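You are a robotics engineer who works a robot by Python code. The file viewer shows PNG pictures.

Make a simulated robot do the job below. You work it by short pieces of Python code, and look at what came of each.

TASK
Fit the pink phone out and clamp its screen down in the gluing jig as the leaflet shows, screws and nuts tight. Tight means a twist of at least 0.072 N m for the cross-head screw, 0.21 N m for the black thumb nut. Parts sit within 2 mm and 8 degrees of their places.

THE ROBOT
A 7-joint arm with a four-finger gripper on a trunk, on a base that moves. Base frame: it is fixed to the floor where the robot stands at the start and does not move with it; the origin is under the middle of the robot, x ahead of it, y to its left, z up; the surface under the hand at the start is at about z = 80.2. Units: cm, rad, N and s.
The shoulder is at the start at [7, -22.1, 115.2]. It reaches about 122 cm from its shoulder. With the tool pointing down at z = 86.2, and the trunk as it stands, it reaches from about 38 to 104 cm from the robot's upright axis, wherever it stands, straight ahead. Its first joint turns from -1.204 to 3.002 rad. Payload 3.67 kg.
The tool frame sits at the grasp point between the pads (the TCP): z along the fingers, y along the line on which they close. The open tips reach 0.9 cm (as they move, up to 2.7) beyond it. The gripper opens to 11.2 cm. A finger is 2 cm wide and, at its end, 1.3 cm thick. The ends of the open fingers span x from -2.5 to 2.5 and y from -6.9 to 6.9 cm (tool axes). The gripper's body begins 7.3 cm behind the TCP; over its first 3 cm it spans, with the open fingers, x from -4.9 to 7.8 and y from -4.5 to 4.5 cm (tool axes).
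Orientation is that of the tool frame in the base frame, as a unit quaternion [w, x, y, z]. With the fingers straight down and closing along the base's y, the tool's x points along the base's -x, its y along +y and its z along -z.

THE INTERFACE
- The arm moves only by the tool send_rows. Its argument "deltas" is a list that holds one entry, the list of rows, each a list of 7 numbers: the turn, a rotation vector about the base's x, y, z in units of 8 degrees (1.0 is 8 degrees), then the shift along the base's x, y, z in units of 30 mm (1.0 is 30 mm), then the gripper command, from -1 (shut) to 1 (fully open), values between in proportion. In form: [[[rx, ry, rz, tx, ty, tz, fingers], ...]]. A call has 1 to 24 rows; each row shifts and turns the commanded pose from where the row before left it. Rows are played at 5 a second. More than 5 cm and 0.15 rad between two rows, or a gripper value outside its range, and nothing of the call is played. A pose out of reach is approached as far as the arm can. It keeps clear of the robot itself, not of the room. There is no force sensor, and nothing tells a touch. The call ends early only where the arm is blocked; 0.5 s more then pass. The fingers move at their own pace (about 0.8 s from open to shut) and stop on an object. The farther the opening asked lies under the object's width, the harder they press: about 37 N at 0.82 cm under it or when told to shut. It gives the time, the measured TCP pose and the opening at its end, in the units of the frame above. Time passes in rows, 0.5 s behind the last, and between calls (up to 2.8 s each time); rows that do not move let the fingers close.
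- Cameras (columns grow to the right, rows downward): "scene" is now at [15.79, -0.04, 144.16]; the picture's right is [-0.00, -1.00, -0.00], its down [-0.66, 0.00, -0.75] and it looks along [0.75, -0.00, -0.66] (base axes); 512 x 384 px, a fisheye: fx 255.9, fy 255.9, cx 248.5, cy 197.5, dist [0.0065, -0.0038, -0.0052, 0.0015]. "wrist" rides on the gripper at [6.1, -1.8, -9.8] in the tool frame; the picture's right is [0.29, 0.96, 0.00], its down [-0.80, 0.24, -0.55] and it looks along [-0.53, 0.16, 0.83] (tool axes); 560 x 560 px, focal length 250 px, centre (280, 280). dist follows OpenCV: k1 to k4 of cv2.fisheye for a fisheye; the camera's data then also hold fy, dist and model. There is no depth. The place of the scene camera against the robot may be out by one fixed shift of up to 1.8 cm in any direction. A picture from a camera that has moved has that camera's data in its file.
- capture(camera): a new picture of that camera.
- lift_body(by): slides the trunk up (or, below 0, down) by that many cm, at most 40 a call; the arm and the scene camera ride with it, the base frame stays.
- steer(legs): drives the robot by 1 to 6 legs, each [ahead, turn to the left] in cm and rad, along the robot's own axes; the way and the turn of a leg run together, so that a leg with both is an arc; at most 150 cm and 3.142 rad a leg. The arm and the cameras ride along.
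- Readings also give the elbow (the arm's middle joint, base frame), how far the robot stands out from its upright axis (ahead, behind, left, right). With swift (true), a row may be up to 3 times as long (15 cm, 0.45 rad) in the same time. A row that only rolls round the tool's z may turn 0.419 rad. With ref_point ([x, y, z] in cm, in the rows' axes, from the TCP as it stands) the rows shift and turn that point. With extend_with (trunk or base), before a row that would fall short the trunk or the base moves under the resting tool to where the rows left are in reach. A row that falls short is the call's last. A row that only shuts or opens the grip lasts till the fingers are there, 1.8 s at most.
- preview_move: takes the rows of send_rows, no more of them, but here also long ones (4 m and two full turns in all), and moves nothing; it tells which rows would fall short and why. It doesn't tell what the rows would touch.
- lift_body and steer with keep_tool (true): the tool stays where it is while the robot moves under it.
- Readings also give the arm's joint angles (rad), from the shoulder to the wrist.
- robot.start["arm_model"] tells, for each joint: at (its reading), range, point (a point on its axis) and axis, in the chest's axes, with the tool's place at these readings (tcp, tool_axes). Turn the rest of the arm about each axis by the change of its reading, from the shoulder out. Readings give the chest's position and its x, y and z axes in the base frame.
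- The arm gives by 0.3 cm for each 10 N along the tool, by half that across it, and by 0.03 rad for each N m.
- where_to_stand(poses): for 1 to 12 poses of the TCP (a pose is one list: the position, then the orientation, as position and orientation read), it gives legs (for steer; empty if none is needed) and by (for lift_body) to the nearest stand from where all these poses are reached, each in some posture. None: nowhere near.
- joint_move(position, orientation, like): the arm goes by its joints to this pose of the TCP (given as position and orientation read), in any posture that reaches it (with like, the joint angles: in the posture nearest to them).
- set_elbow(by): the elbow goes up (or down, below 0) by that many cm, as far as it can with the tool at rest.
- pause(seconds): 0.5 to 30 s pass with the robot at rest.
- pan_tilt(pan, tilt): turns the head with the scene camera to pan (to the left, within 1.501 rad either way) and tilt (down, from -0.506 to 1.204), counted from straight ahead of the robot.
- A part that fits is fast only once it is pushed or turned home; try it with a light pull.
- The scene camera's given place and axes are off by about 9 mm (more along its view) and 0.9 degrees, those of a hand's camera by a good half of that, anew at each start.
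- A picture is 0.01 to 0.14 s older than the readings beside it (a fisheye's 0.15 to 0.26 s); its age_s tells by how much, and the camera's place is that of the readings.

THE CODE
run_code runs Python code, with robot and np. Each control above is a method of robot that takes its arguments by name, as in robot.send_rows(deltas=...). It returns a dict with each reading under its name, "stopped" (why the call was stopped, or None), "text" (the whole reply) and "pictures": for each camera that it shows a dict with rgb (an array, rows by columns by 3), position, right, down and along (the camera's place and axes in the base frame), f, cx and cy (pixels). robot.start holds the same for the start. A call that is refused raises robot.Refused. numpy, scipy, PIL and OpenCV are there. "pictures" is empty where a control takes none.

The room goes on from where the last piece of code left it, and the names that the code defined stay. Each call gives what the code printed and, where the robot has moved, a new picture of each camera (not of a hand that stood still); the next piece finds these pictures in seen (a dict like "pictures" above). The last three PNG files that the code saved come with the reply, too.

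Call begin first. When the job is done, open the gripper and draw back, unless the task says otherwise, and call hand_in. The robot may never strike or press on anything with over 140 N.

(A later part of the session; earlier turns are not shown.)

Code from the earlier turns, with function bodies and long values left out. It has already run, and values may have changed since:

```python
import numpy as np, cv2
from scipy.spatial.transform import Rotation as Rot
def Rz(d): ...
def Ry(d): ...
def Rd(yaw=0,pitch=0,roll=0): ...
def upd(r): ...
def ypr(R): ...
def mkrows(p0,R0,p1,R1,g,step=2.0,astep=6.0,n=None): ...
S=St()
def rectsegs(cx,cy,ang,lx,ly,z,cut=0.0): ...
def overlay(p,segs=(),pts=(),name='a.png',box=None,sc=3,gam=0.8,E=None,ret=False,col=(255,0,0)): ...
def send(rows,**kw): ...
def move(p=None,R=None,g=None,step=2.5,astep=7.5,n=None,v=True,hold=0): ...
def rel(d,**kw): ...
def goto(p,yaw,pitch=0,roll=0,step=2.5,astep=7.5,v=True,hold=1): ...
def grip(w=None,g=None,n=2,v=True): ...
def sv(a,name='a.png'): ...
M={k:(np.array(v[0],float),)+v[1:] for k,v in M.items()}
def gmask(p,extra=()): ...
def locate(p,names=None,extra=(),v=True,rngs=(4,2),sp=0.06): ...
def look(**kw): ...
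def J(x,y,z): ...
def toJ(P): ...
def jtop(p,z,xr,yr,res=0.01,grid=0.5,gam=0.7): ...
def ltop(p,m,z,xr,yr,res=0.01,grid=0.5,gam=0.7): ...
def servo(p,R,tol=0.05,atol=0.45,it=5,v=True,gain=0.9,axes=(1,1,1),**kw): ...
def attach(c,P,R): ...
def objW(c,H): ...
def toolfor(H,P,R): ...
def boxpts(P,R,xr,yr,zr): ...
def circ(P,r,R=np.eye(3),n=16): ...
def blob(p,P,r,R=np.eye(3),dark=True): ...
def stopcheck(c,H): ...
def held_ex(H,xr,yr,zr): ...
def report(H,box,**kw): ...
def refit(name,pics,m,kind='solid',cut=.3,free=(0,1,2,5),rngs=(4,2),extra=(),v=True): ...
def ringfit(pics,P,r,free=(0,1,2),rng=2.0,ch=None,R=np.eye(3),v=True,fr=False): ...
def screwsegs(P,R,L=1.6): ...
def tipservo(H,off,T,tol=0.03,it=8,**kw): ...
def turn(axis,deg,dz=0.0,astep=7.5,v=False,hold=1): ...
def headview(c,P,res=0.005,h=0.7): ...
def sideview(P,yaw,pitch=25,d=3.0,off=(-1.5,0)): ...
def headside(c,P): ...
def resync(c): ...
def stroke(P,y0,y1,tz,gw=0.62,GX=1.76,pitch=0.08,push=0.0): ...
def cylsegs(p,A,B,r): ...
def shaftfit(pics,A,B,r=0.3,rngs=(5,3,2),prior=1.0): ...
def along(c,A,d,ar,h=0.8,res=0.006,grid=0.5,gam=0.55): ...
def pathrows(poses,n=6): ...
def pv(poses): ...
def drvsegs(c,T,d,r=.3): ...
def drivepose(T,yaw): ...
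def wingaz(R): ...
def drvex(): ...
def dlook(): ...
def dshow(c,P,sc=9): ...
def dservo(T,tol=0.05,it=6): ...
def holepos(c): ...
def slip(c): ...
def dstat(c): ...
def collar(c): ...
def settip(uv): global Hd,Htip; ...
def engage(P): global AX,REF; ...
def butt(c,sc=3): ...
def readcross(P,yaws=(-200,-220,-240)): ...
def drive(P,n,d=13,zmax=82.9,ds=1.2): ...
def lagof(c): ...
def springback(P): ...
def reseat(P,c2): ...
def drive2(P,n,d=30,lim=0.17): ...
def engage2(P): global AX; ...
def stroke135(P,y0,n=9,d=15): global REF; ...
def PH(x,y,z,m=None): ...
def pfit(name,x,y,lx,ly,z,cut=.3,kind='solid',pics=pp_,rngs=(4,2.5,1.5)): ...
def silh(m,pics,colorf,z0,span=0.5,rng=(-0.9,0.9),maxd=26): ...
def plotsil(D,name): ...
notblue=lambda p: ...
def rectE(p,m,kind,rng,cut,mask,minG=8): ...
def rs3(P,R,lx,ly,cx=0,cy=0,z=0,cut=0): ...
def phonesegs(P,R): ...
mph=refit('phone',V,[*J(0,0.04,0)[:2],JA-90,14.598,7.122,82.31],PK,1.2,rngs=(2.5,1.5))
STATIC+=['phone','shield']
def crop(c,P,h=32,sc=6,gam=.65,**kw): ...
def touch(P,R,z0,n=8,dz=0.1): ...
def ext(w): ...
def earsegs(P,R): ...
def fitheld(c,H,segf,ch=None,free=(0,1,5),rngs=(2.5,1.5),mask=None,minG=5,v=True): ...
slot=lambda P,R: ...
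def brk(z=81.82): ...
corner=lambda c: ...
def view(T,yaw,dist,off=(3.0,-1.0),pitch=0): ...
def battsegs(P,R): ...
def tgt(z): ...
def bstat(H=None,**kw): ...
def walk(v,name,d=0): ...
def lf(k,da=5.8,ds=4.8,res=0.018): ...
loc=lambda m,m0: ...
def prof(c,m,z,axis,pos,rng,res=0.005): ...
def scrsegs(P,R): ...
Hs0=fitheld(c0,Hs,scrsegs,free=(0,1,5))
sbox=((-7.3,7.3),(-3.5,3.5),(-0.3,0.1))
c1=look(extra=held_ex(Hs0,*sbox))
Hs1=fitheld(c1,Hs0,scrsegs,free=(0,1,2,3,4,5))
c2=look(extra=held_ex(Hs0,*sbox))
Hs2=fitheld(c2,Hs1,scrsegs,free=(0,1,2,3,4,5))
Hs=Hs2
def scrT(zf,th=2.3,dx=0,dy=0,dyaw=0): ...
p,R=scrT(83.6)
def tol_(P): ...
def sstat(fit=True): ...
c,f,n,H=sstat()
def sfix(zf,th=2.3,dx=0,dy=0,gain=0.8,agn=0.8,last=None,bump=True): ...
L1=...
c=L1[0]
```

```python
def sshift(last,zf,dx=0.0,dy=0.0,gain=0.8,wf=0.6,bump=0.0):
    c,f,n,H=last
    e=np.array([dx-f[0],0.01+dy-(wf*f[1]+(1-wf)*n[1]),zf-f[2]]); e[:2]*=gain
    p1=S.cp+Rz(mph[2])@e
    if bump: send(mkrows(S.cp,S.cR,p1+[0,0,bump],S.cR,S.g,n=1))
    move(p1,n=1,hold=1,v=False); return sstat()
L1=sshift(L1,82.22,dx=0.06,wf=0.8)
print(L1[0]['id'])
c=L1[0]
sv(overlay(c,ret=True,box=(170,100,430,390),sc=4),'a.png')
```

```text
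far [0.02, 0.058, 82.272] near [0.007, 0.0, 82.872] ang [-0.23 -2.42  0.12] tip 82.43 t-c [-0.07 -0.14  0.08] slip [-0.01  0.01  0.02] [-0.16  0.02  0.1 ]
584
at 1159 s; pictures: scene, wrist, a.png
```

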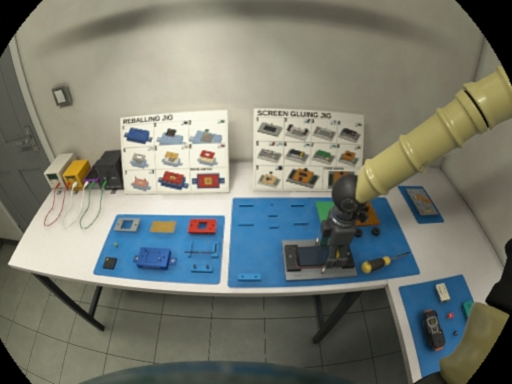

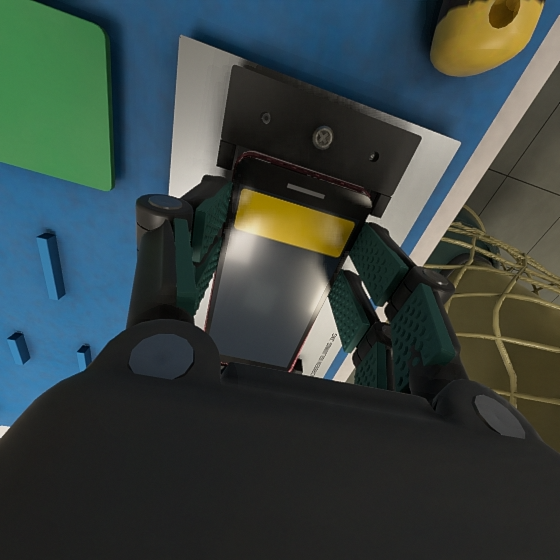

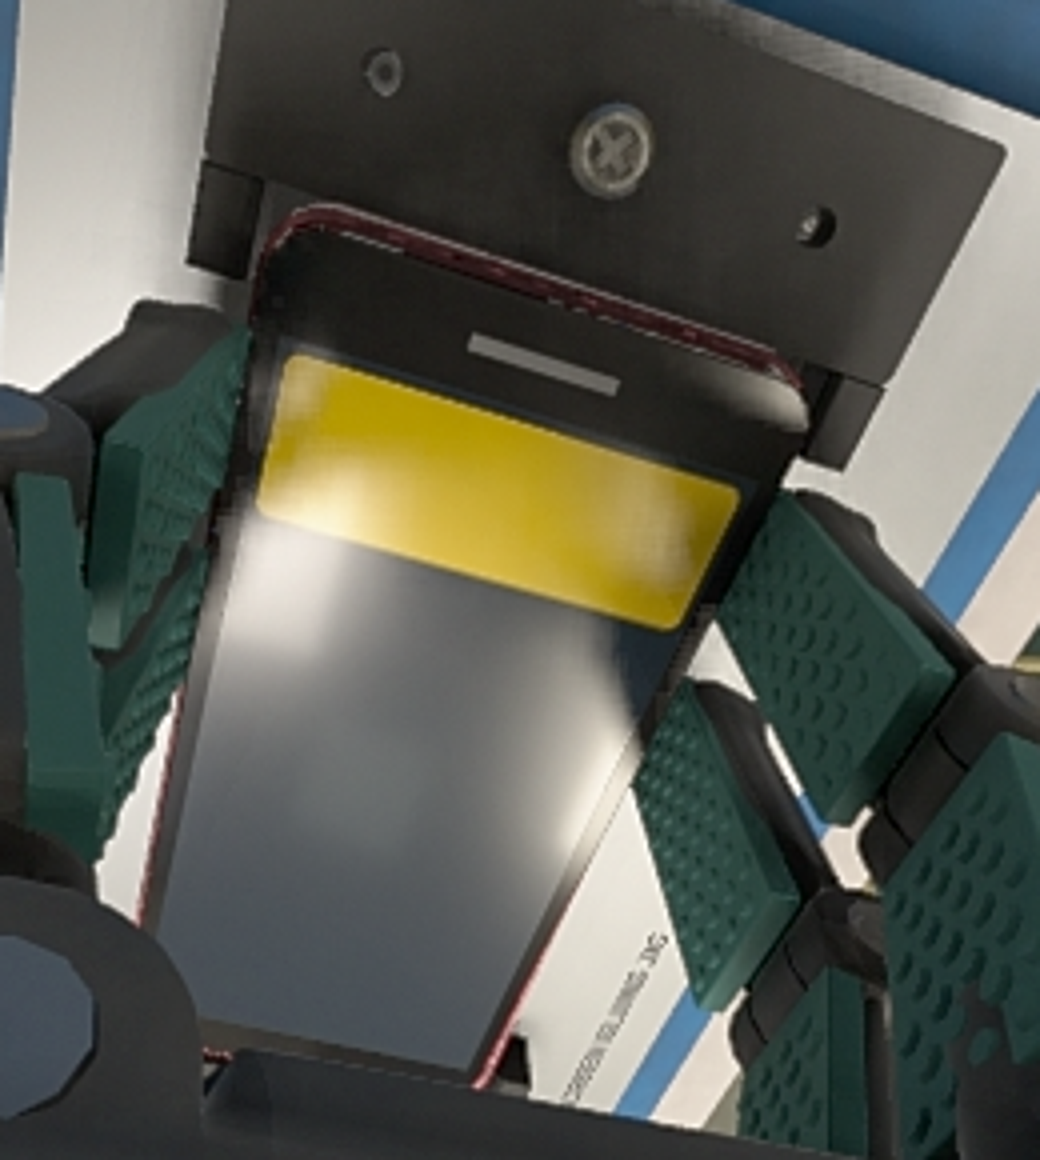

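```python
L1=sshift(L1,82.16,dx=0.02,wf=0.7)
c=L1[0]
sv(overlay(c,ret=True,box=(170,100,430,390),sc=4),'a.png')
```

```text
far [0.011, -0.011, 82.175] near [-0.001, -0.074, 82.773] ang [-0.25 -2.41  0.17] tip 82.33 t-c [-0.12 -0.13  0.09] slip [-0.01  0.01  0.02] [-0.14  0.02  0.09]
at 1159 s; pictures: scene, wrist, a.png
```

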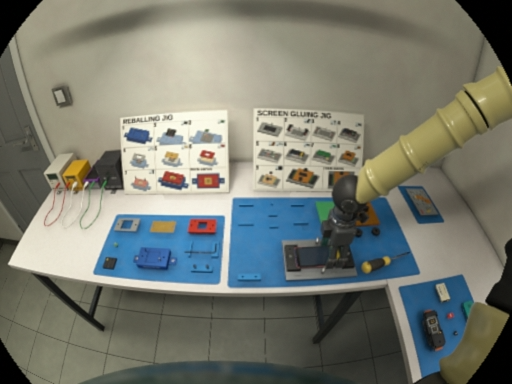

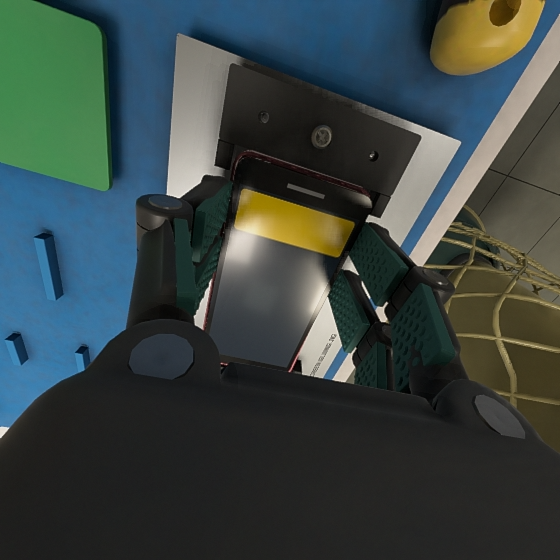

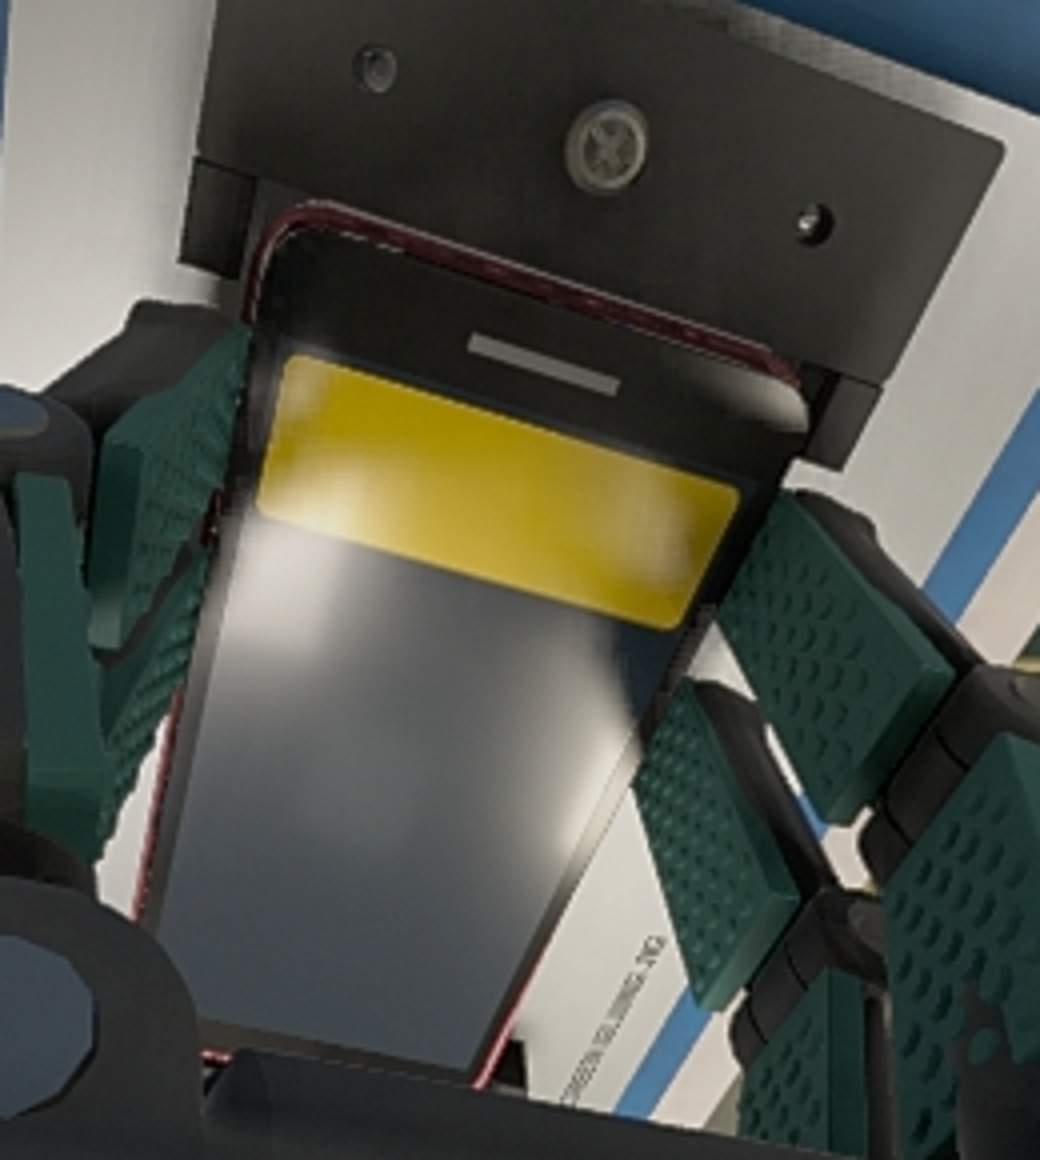

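```python
for k in range(5):
    c,f,n,H=L1
    if abs(n[1]-0.01)<0.022 and abs(f[0]+0.005)<0.022 and f[2]<82.24: break
    L1=sshift(L1,82.18,dx=-0.005,wf=0.0,gain=0.8)
c=L1[0]
sv(overlay(c,ret=True,box=(170,100,430,390),sc=4),'a.png')
```

```text
far [0.004, -0.01, 82.177] near [-0.008, -0.066, 82.776] ang [-0.23 -2.41  0.12] tip 82.33 t-c [-0.18 -0.14  0.09] slip [-0.01  0.01  0.02] [-0.18  0.01  0.1 ]
far [-0.04, 0.04, 82.213] near [-0.052, 0.075, 82.808] ang [ 0.14 -2.4   0.01] tip 82.37 t-c [-0.12 -0.1   0.12] slip [-0.01  0.02  0.01] [-0.17  0.09  0.24]
far [-0.037, 0.04, 82.211] near [-0.05, 0.093, 82.798] ang [ 0.21 -2.36  0.05] tip 82.36 t-c [-0.05 -0.07  0.15] slip [-0.01  0.02  0.01] [-0.15  0.1   0.26]
far [0.002, -0.008, 82.191] near [-0.01, -0.007, 82.773] ang [ 0.   -2.34  0.07] tip 82.34 t-c [-0.08 -0.09  0.15] slip [-0.    0.02  0.01] [-0.17  0.09  0.27]
at 1162 s; pictures: scene, wrist, a.png
```

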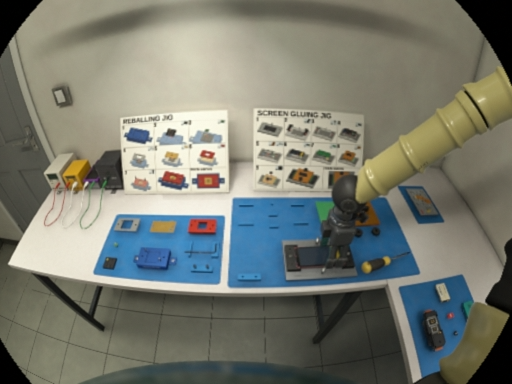

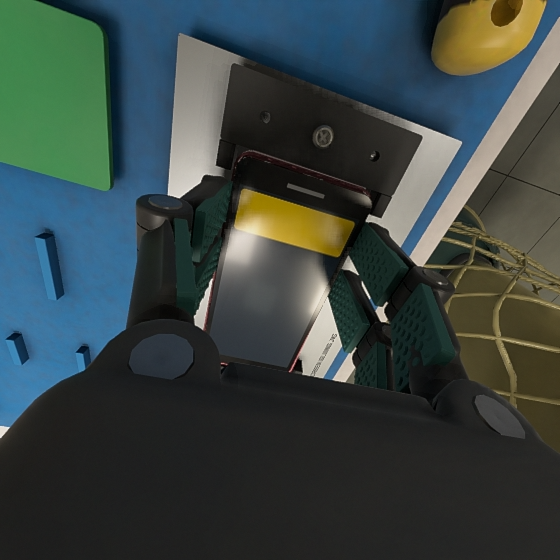

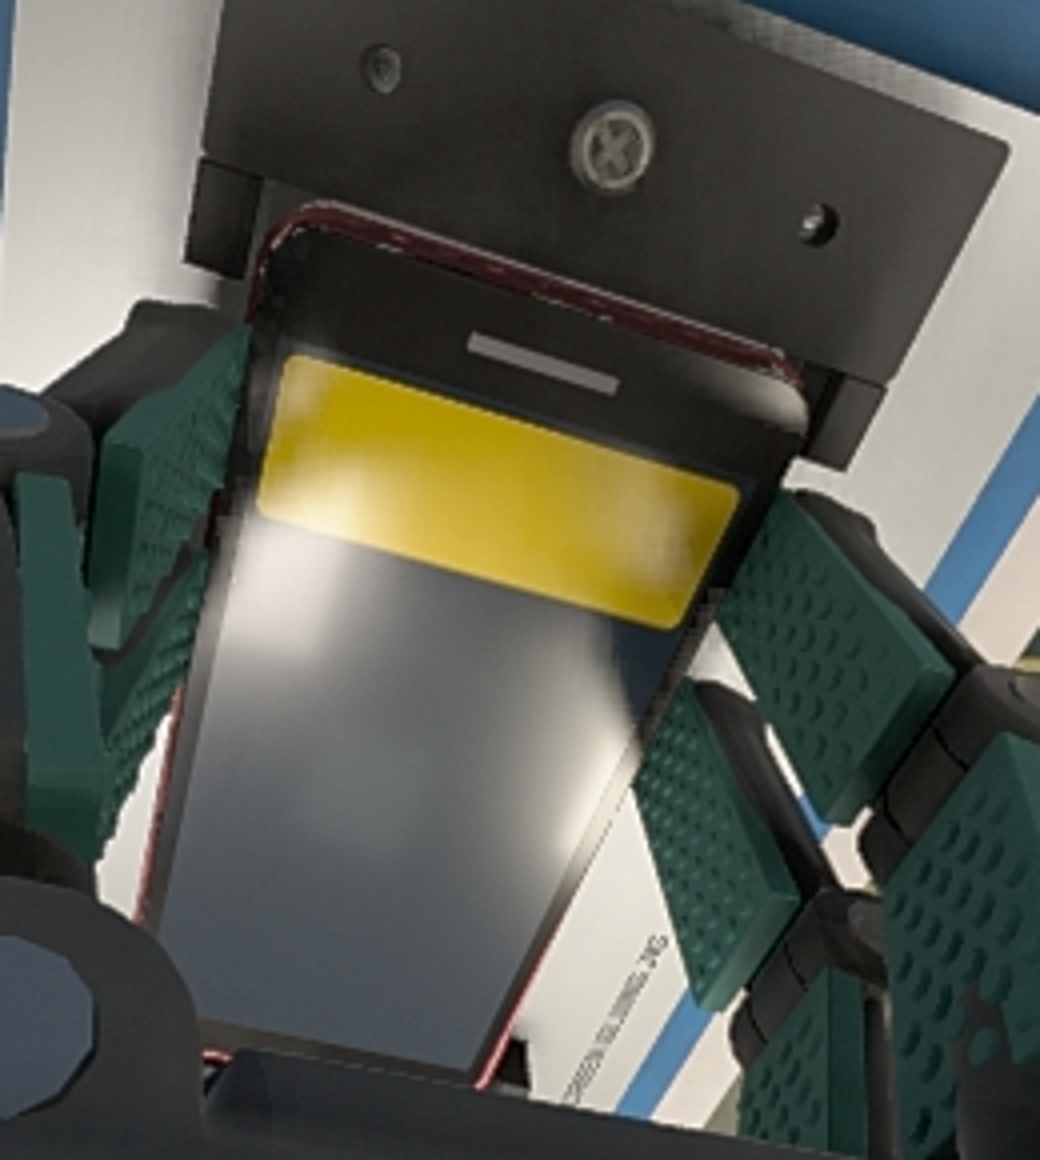

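```python
grip(7.2,n=2)
c=look(extra=held_ex(Hs,(-7.3,7.3),(-3.5,3.5),(-0.8,0.1)))
H=attach(c,PH(0,0,82.35,mph),Rz(mph[2]))
H=fitheld(c,H,scrsegs,free=(0,1,2,3,4,5),rngs=(4,2.5,1.5))
P,R=objW(c,H); print(tol_(P).round(3),Rot.from_matrix(Rz(-mph[2])@R).as_euler('ZYX',degrees=True).round(2))
sv(overlay(c,segs=scrsegs(P,R),ret=True,box=(170,100,430,390),sc=4),'a.png')
```

```text
t 1162.7 cmd [ 31.75 -89.76  84.7 ] [89.9 -2.8 -1. ] dev [ 0.03 -0.18  0.06] [ 0.05  0.22 -0.54] w 7.19 q [2.41 0.55 0.27 2.28 1.74 0.64 2.76]
loc 590 tp [ 31.679 -89.9    84.824] -cmd [-0.067 -0.144  0.119] [-0.06  0.23 -0.48] -read [0.03 0.03 0.08] n 364 med 0.2 sd [0.004 0.002 0.005]
held shift [-0.023  0.008 -0.004] [-0.09  0.14  0.14] 256 0.12
[-2.3000e-02  8.0000e-03  8.2346e+01] [ 0.14  0.14 -0.09]
at 1163 s; pictures: scene, wrist, a.png
```

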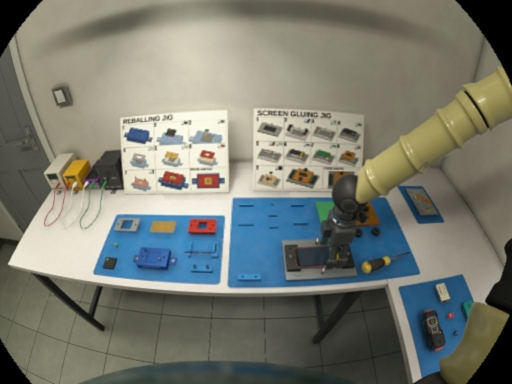

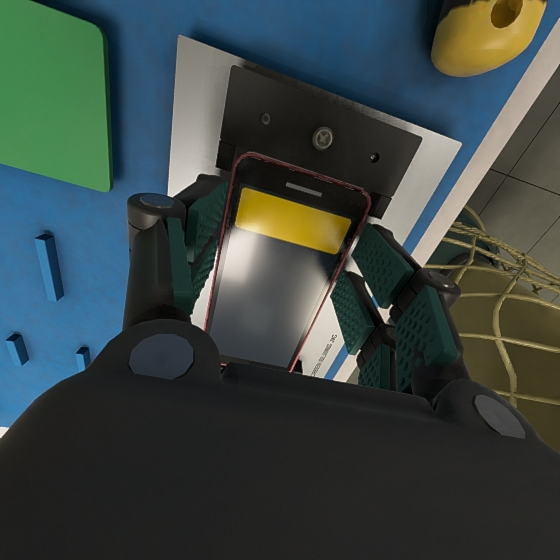

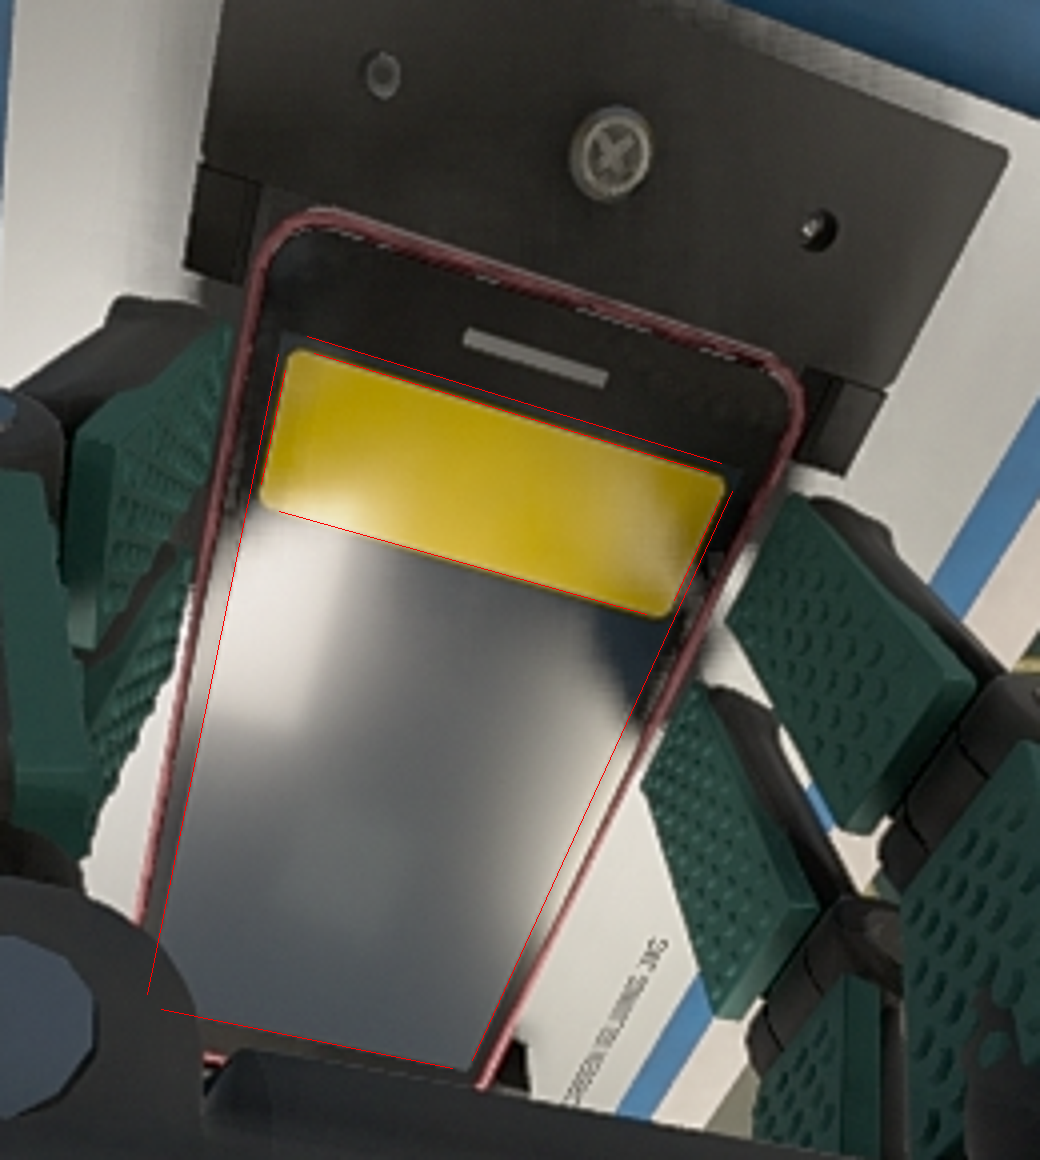

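```python
rel([0,0,3.2],step=1.2,v=False)
grip(3.5,n=2,v=False)
off=c['tp']-S.cp
Pp=PH(0,0,0,mph)-off
goto([Pp[0],Pp[1],87.5],-270.6,v=False)
c=touch(Pp,S.cR,85.2,n=9)
rel([0,0,2],v=False)
grip(11.2,n=2,v=False)
pp=[view(PH(0,0,82.3,mph),y,5.5) for y in (-225,-180.6,-135,-90)]
mdp=refit('dispP',pp,np.r_[PH(-0.137,0,0,mph)[:2],mph[2],12.074,6.118,82.35],'flat',0.3,free=(0,1,2,5),rngs=(2.5,1.5))
myp=refit('yellow',pp,np.r_[PH(4.685,0,0,mph)[:2],mph[2],2.112,5.87,82.36],'flat',0.3,free=(0,1,2,5),rngs=(2.5,1.5))
print(tol_(np.r_[mdp[:2],mdp[5]])+[0.137,0,0],tol_(np.r_[myp[:2],myp[5]])-[4.685,0,0])
sv(np.vstack([ltop(c,mph,82.33,(-7.8,7.8),(-4,4),res=0.015,grid=1) for c in pp[1:]]),'a.png')
```

```text
[(np.float64(85.236), np.float64(0.04)), (np.float64(85.138), np.float64(0.04)), (np.float64(85.111), np.float64(0.11)), (np.float64(85.091), np.float64(0.19)), (np.float64(85.09), np.float64(0.29))] [88.96 -0.12  0.09]
loc 596 tp [ 28.93  -85.397  87.859] -cmd [ 0.023 -0.19   0.059] [-0.15 -0.06 -0.31] -read [ 0.04 -0.   -0.01] n 525 med 0.22 sd [0.004 0.005 0.005]
loc 597 tp [ 28.718 -87.733  87.831] -cmd [-0.007 -0.144  0.031] [-0.17 -0.04 -0.43] -read [-0.02 -0.07 -0.08] n 520 med 0.28 sd [0.004 0.006 0.004]
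loc 598 tp [ 30.258 -89.576  87.863] -cmd [-0.063 -0.126  0.063] [ 0.17 -0.05 -0.53] -read [-0.01  0.04 -0.08] n 569 med 0.18 sd [0.004 0.005 0.004]
loc 599 tp [ 32.686 -89.816  87.843] -cmd [-0.049 -0.195  0.043] [ 0.08 -0.11 -0.46] -read [-0.04  0.04  0.02] n 386 med 0.25 sd [0.004 0.007 0.005]
dispP jig xy z [2.4000e-02 1.7700e-01 8.2373e+01] ang -89.79 size [12.074  6.118] sd [0.001 0.003 0.026 0.006] n 606 med 0.24
yellow jig xy z [ 3.0000e-02 -4.6190e+00  8.2376e+01] ang -89.89 size [2.112 5.87 ] sd [0.004 0.005 0.079 0.013] n 300 med 0.19
[3.81449378e-03 2.50555536e-02 8.23732331e+01] [-2.14899272e-02  3.21194821e-02  8.23764581e+01]
at 1178 s; pictures: scene, wrist, a.png
```

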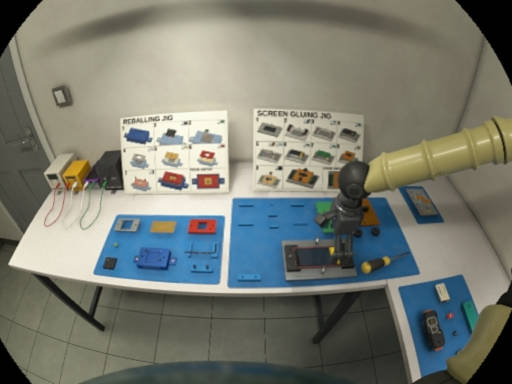

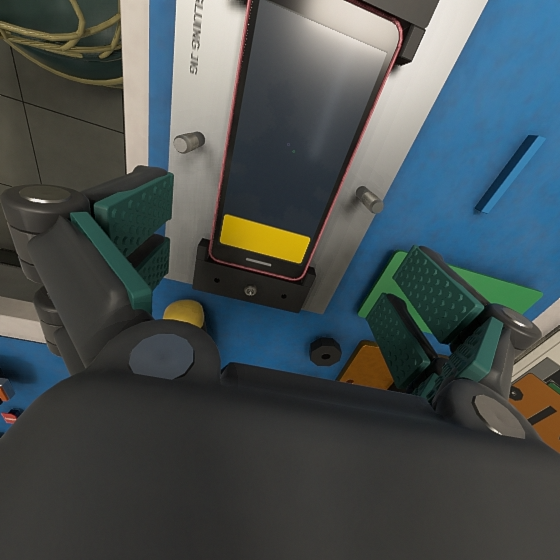

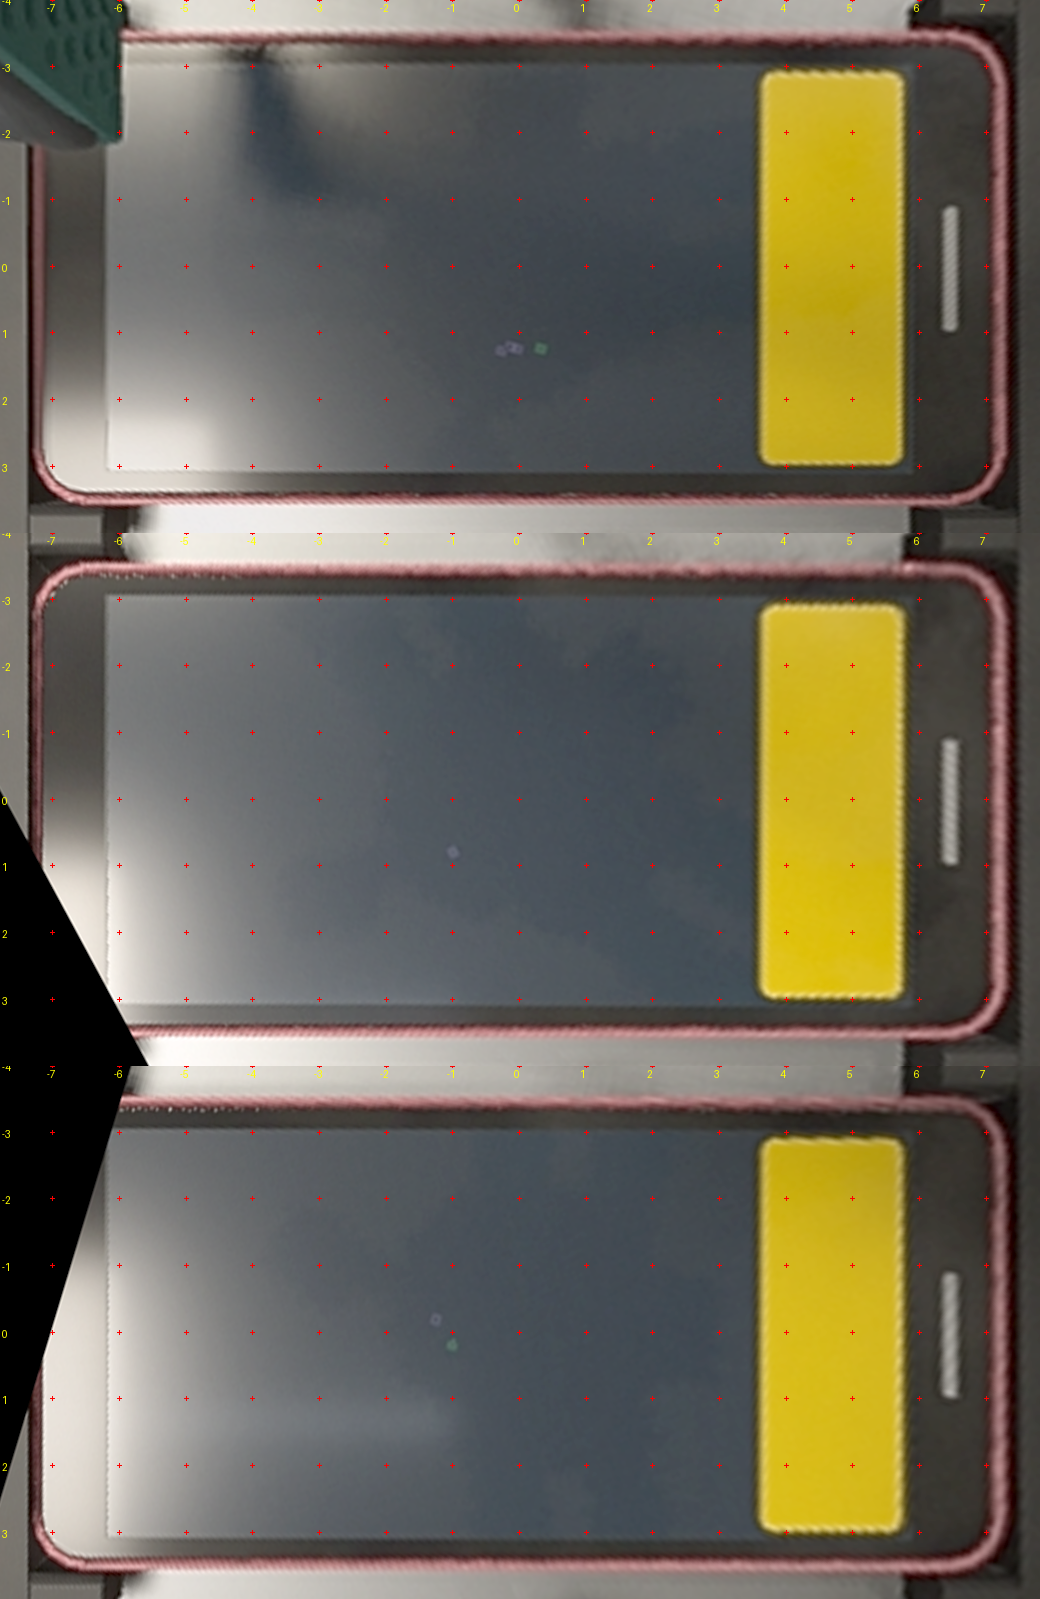

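```python
mg=M['green'][0].copy()
goto([S.cp[0],S.cp[1],90],S.yaw,v=False,hold=0)
gp=[]
for T,yaw in [(PH(0,0,81.4,mg),-90),(PH(2,0,81.4,mg),-135),(PH(3,0,81.4,mg),-180.6)]:
    gp.append(view(T,yaw,4.5))
mg2=refit('green',gp,mg.copy(),'solid',0.7,free=(0,1,2,3,4),rngs=(2.5,1.5)); print(mg,mg2)
sv(np.vstack([ltop(c,mg2,81.38,(-7.8,7.8),(-4,4),res=0.02,grid=1) for c in gp]),'b.png')
mg=mg2.copy()
yaw=-180+mg[2]
T=PH(3.3,0,81.39-0.39+2.395,mg)
goto([T[0],T[1],86],yaw,v=False,hold=0); grip(7.7,n=2,v=False)
goto(T+[0,0,1.2],yaw,v=False,hold=1)
c=look(); off=c['tp']-S.cp
move(T-off+[0,0,0.4],step=1,hold=0,v=False); move(T-off,n=1,hold=1,v=False)
c0=servo(T,Rd(yaw),tol=0.06,it=4)
print(ypr(c0['tR']))
sv(overlay(c0,segs=rectsegs(*mg),ret=True,sc=2),'a.png')
```

```text
loc 600 tp [ 49.377 -96.519  85.996] -cmd [ 0.004 -0.237  0.096] [ 0.04 -0.16 -0.66] -read [-0.    0.1   0.01] n 231 med 0.07 sd [0.005 0.003 0.006]
loc 601 tp [ 48.924 -96.218  85.994] -cmd [-0.034 -0.083  0.094] [-0.08 -0.12 -0.44] -read [-0.02 -0.06  0.  ] n 185 med 0.08 sd [0.005 0.003 0.009]
loc 602 tp [ 48.334 -94.344  85.963] -cmd [-0.028 -0.057  0.063] [-0.32 -0.1  -0.35] -read [-0.01  0.08  0.02] n 305 med 0.11 sd [0.004 0.004 0.007]
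green jig xy z [16.706 -6.436 81.379] ang -0.07 size [13.934  6.759] sd [0.002 0.001 0.02  0.005 0.003] n 551 med 0.07
[ 48.37232977 -93.28261711  -0.68466892  13.9362153    6.76090243
  81.37929369] [ 48.37106084 -93.28242616  -0.69064427  13.93370465   6.75864822
  81.37929369]
loc 603 tp [ 51.693 -93.445  84.722] -cmd [ 0.022 -0.123  0.127] [-0.27  0.02 -0.2 ] -read [-0.03  0.01 -0.02] n 265 med 0.08 sd [0.003 0.004 0.008]
 servo 0 err [0.039 0.152 0.113] [ 0.29 -0.09  0.18] true-cmd [-0.02 -0.28  0.01]
 servo 1 err [ 0.022 -0.054 -0.013] [ 0.3  -0.11  0.16] true-cmd [-0.03 -0.21  0.04]
[1.79145475e+02 1.08142178e-01 3.01867918e-01]
at 1190 s; pictures: scene, wrist, b.png, a.png
```

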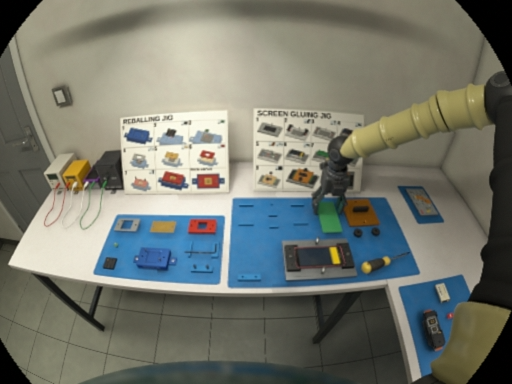

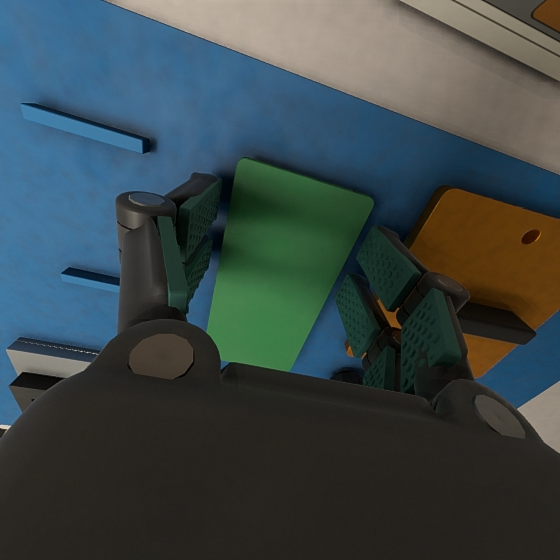

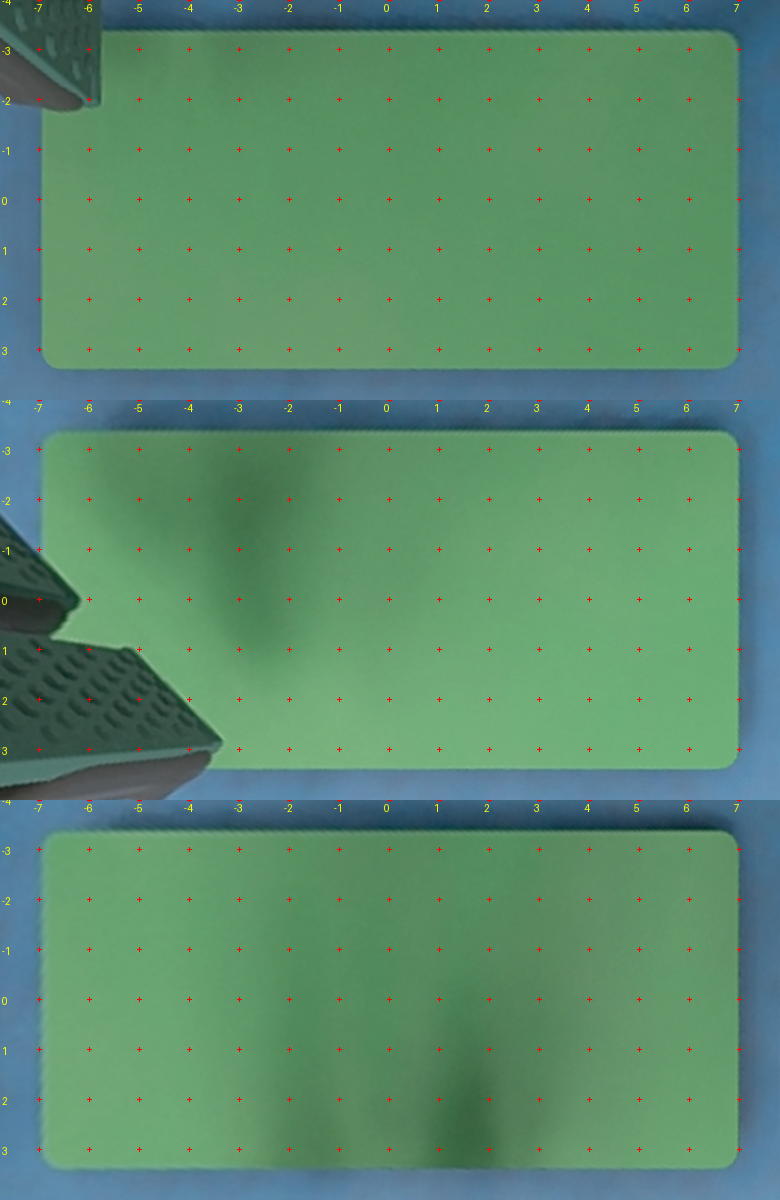

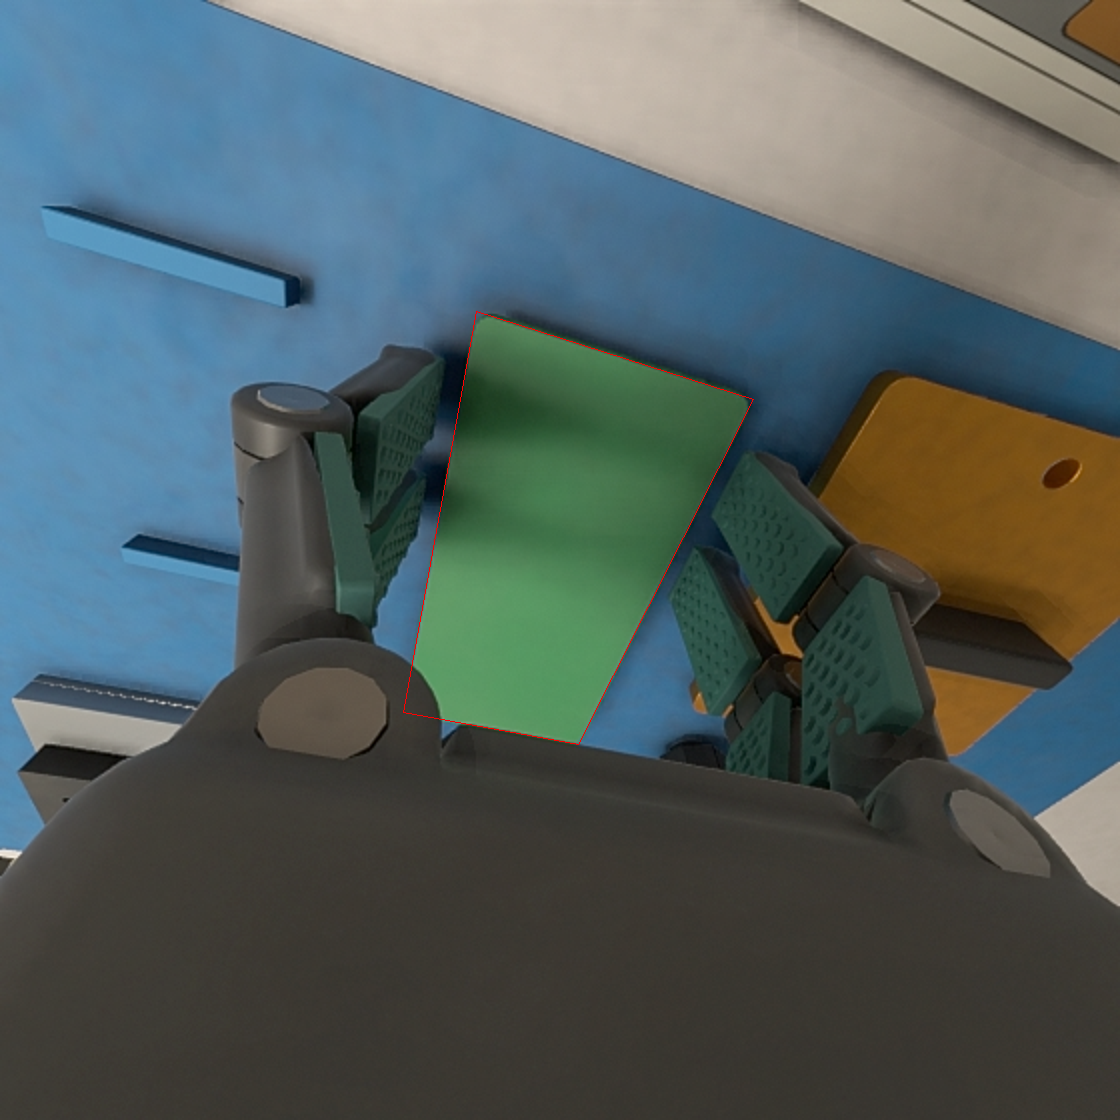

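```python
STATIC.remove('green')
def padsegs(P,R): return rs3(P,R,13.934,6.759,0,0,0,0.6)
gbox=((-7.1,7.1),(-3.5,3.5),(-0.5,0.1))
Hg=attach(c0,np.array([mg[0],mg[1],81.38]),Rz(mg[2]))
Hg0=fitheld(c0,Hg,padsegs,free=(0,1,5))
grip(6.5,n=3)
c1=look(extra=held_ex(Hg0,*gbox))
Hg1=fitheld(c1,Hg0,padsegs,free=(0,1,2,4,5))
rel([0,0,0.5],n=2,hold=1)
c2=look(extra=held_ex(Hg0,*gbox))
Hg2=fitheld(c2,Hg1,padsegs,free=(0,1,2,4,5))
for H in (Hg0,Hg1,Hg2): print(Rot.from_matrix(H[1]).as_euler('ZYX',degrees=True).round(2), H[0]+H[1]@[3.3,0,0])
sv(np.hstack([overlay(cc,segs=padsegs(*objW(cc,HH)),box=(170,140,420,390),sc=3,ret=True) for cc,HH in ((c1,Hg1),(c2,Hg2))]),'a.png')
```

```text
held shift [ 0.012 -0.     0.   ] [0.   0.   0.03] 260 0.18
t 1190.7 cmd [ 51.68 -93.06  83.37] [179.3  -0.    0. ] dev [-0.   -0.29  0.07] [-0.2   0.12 -0.21] w 6.81 q [2.18 0.57 0.43 1.77 2.08 0.8  0.7 ]
loc 606 tp [ 51.655 -93.329  83.469] -cmd [-0.028 -0.267  0.099] [-0.3   0.11 -0.17] -read [-0.03  0.01 -0.01] n 166 med 0.09 sd [0.003 0.026 0.019]
held shift [-0.041  0.065 -0.091] [0.   0.28 0.07] 247 0.21
t 1191.5 cmd [ 51.68 -93.06  83.87] [179.3  -0.    0. ] dev [-0.08 -0.16  0.15] [-0.26  0.02 -0.21] w 6.81 q [2.19 0.57 0.43 1.78 2.08 0.8  0.7 ]
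loc 607 tp [ 51.6   -93.261  83.974] -cmd [-0.083 -0.199  0.104] [-0.15  0.01 -0.15] -read [ 0.   -0.01 -0.06] n 173 med 0.06 sd [0.003 0.018 0.012]
held shift [-0.002 -0.001 -0.002] [ 0.    0.02 -0.02] 231 0.21
[-1.900e-01  1.100e-01 -1.797e+02] [0.0379364  0.04129451 2.02851342]
[-2.600e-01 -1.700e-01 -1.797e+02] [-0.00362692 -0.02836633  2.13487186]
[  -0.24   -0.19 -179.7 ] [-0.005652   -0.02577555  2.13863127]
at 1192 s; pictures: scene, wrist, a.png
```

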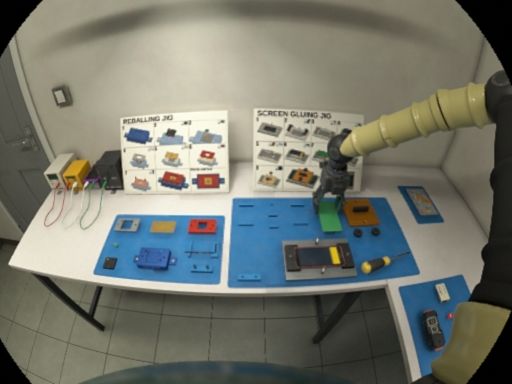

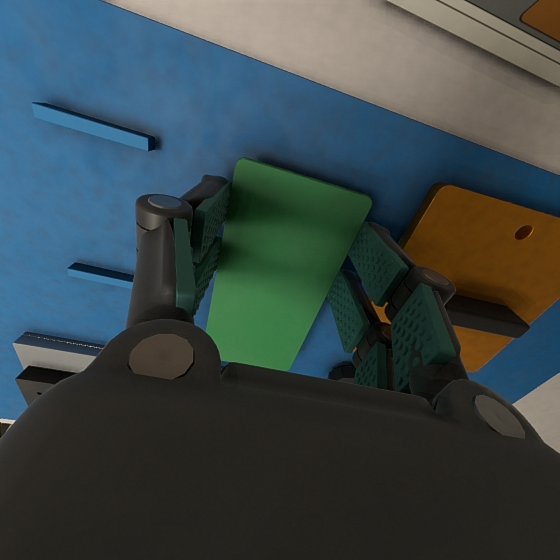

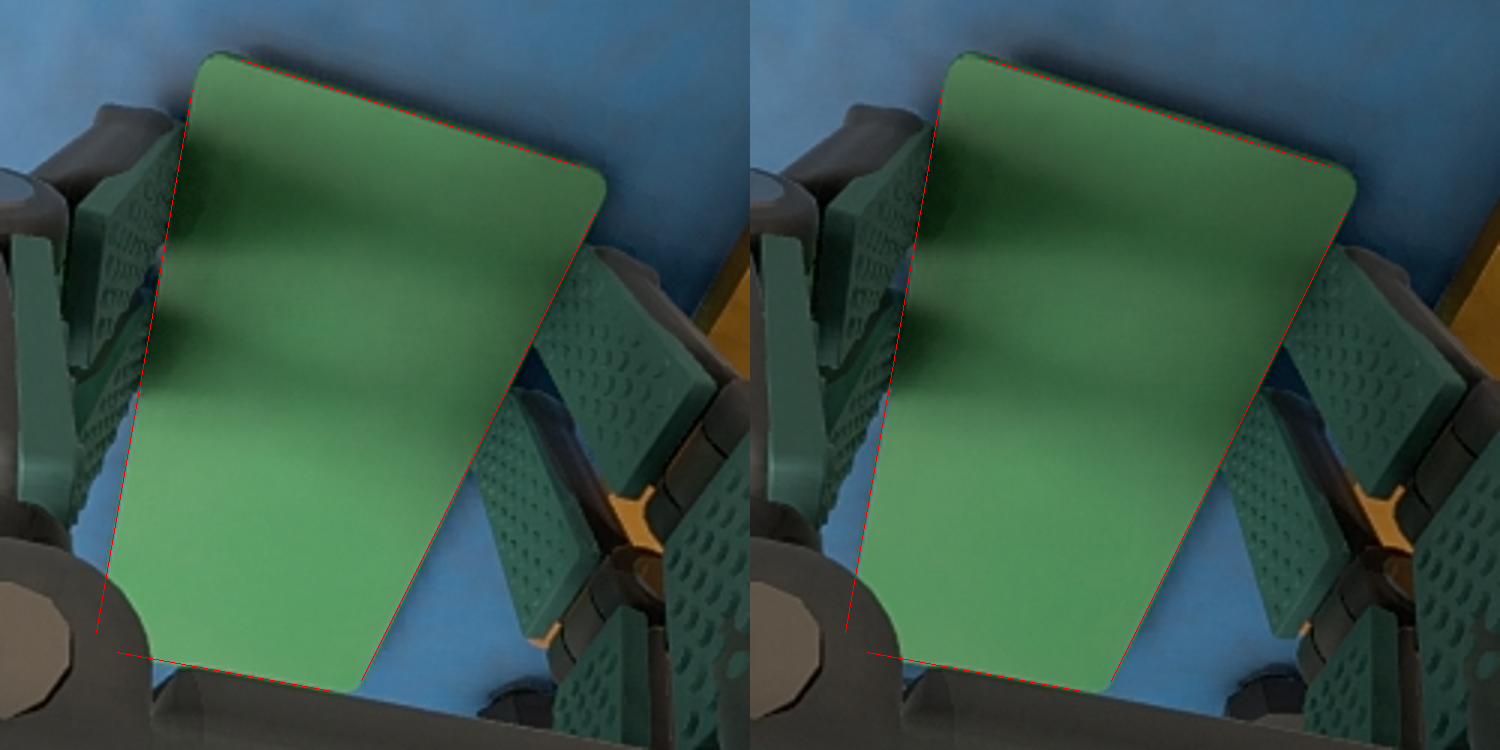

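```python
rel([0,0,-0.5],n=2,hold=1,v=False)
grip(7.5,n=2,v=False)
rel([0,0,-0.2],n=1,hold=1,v=False)
c0=look(extra=held_ex(Hg0,*gbox))
Hg=attach(c0,np.array([mg[0],mg[1],81.38]),Rz(mg[2]))
Hg0=fitheld(c0,Hg,padsegs,free=(0,1,5))
grip(6.5,n=3)
c1=look(extra=held_ex(Hg0,*gbox))
Hg1=fitheld(c1,Hg0,padsegs,free=(0,1,2,4,5))
rel([0,0,0.5],n=2,hold=1)
c2=look(extra=held_ex(Hg0,*gbox))
Hg2=fitheld(c2,Hg1,padsegs,free=(0,1,2,4,5))
for H in (Hg0,Hg1,Hg2): print(Rot.from_matrix(H[1]).as_euler('ZYX',degrees=True).round(2), H[0]+H[1]@[3.3,0,0])
sv(np.hstack([overlay(cc,segs=padsegs(*objW(cc,HH)),box=(170,140,420,390),sc=3,ret=True) for cc,HH in ((c1,Hg1),(c2,Hg2))]),'a.png')
```

```text
loc 608 tp [ 51.637 -93.172  83.218] -cmd [-0.046 -0.11   0.048] [-0.34  0.06 -0.67] -read [-0.09  0.   -0.01] n 165 med 0.07 sd [0.003 0.027 0.02 ]
held shift [-0.072  0.003  0.   ] [ 0.   0.  -0.3] 65 0.17
t 1195.0 cmd [ 51.68 -93.06  83.17] [179.3  -0.    0. ] dev [ 0.02 -0.16  0.12] [-0.3   0.18 -0.78] w 6.8 q [2.18 0.57 0.43 1.77 2.08 0.8  0.71]
loc 609 tp [ 51.668 -93.249  83.282] -cmd [-0.016 -0.187  0.113] [-0.28  0.08 -0.66] -read [-0.01 -0.01  0.01] n 166 med 0.06 sd [0.003 0.027 0.019]
held shift [-0.051  0.176 -0.006] [ 0.    0.24 -0.46] 202 0.17
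t 1195.7 cmd [ 51.68 -93.06  83.67] [179.3  -0.    0. ] dev [ 0.   -0.32  0.05] [-0.35  0.08 -0.78] w 6.8 q [2.18 0.57 0.43 1.77 2.08 0.8  0.71]
loc 610 tp [ 51.593 -93.263  83.72 ] -cmd [-0.091 -0.201  0.05 ] [-0.24  0.06 -0.66] -read [0.05 0.   0.  ] n 168 med 0.12 sd [0.003 0.026 0.019]
held shift [0.009 0.002 0.004] [ 0.   -0.23  0.11] 203 0.22
[-3.7000e-01  5.0000e-02 -1.7966e+02] [-0.03291586  0.15362457  1.83898474]
[ 9.0000e-02 -1.9000e-01 -1.7966e+02] [-0.08494993  0.004472    1.85789454]
[-2.0000e-02  4.0000e-02 -1.7966e+02] [-0.07640793 -0.00376008  1.84066215]
at 1196 s; pictures: scene, wrist, a.png
```

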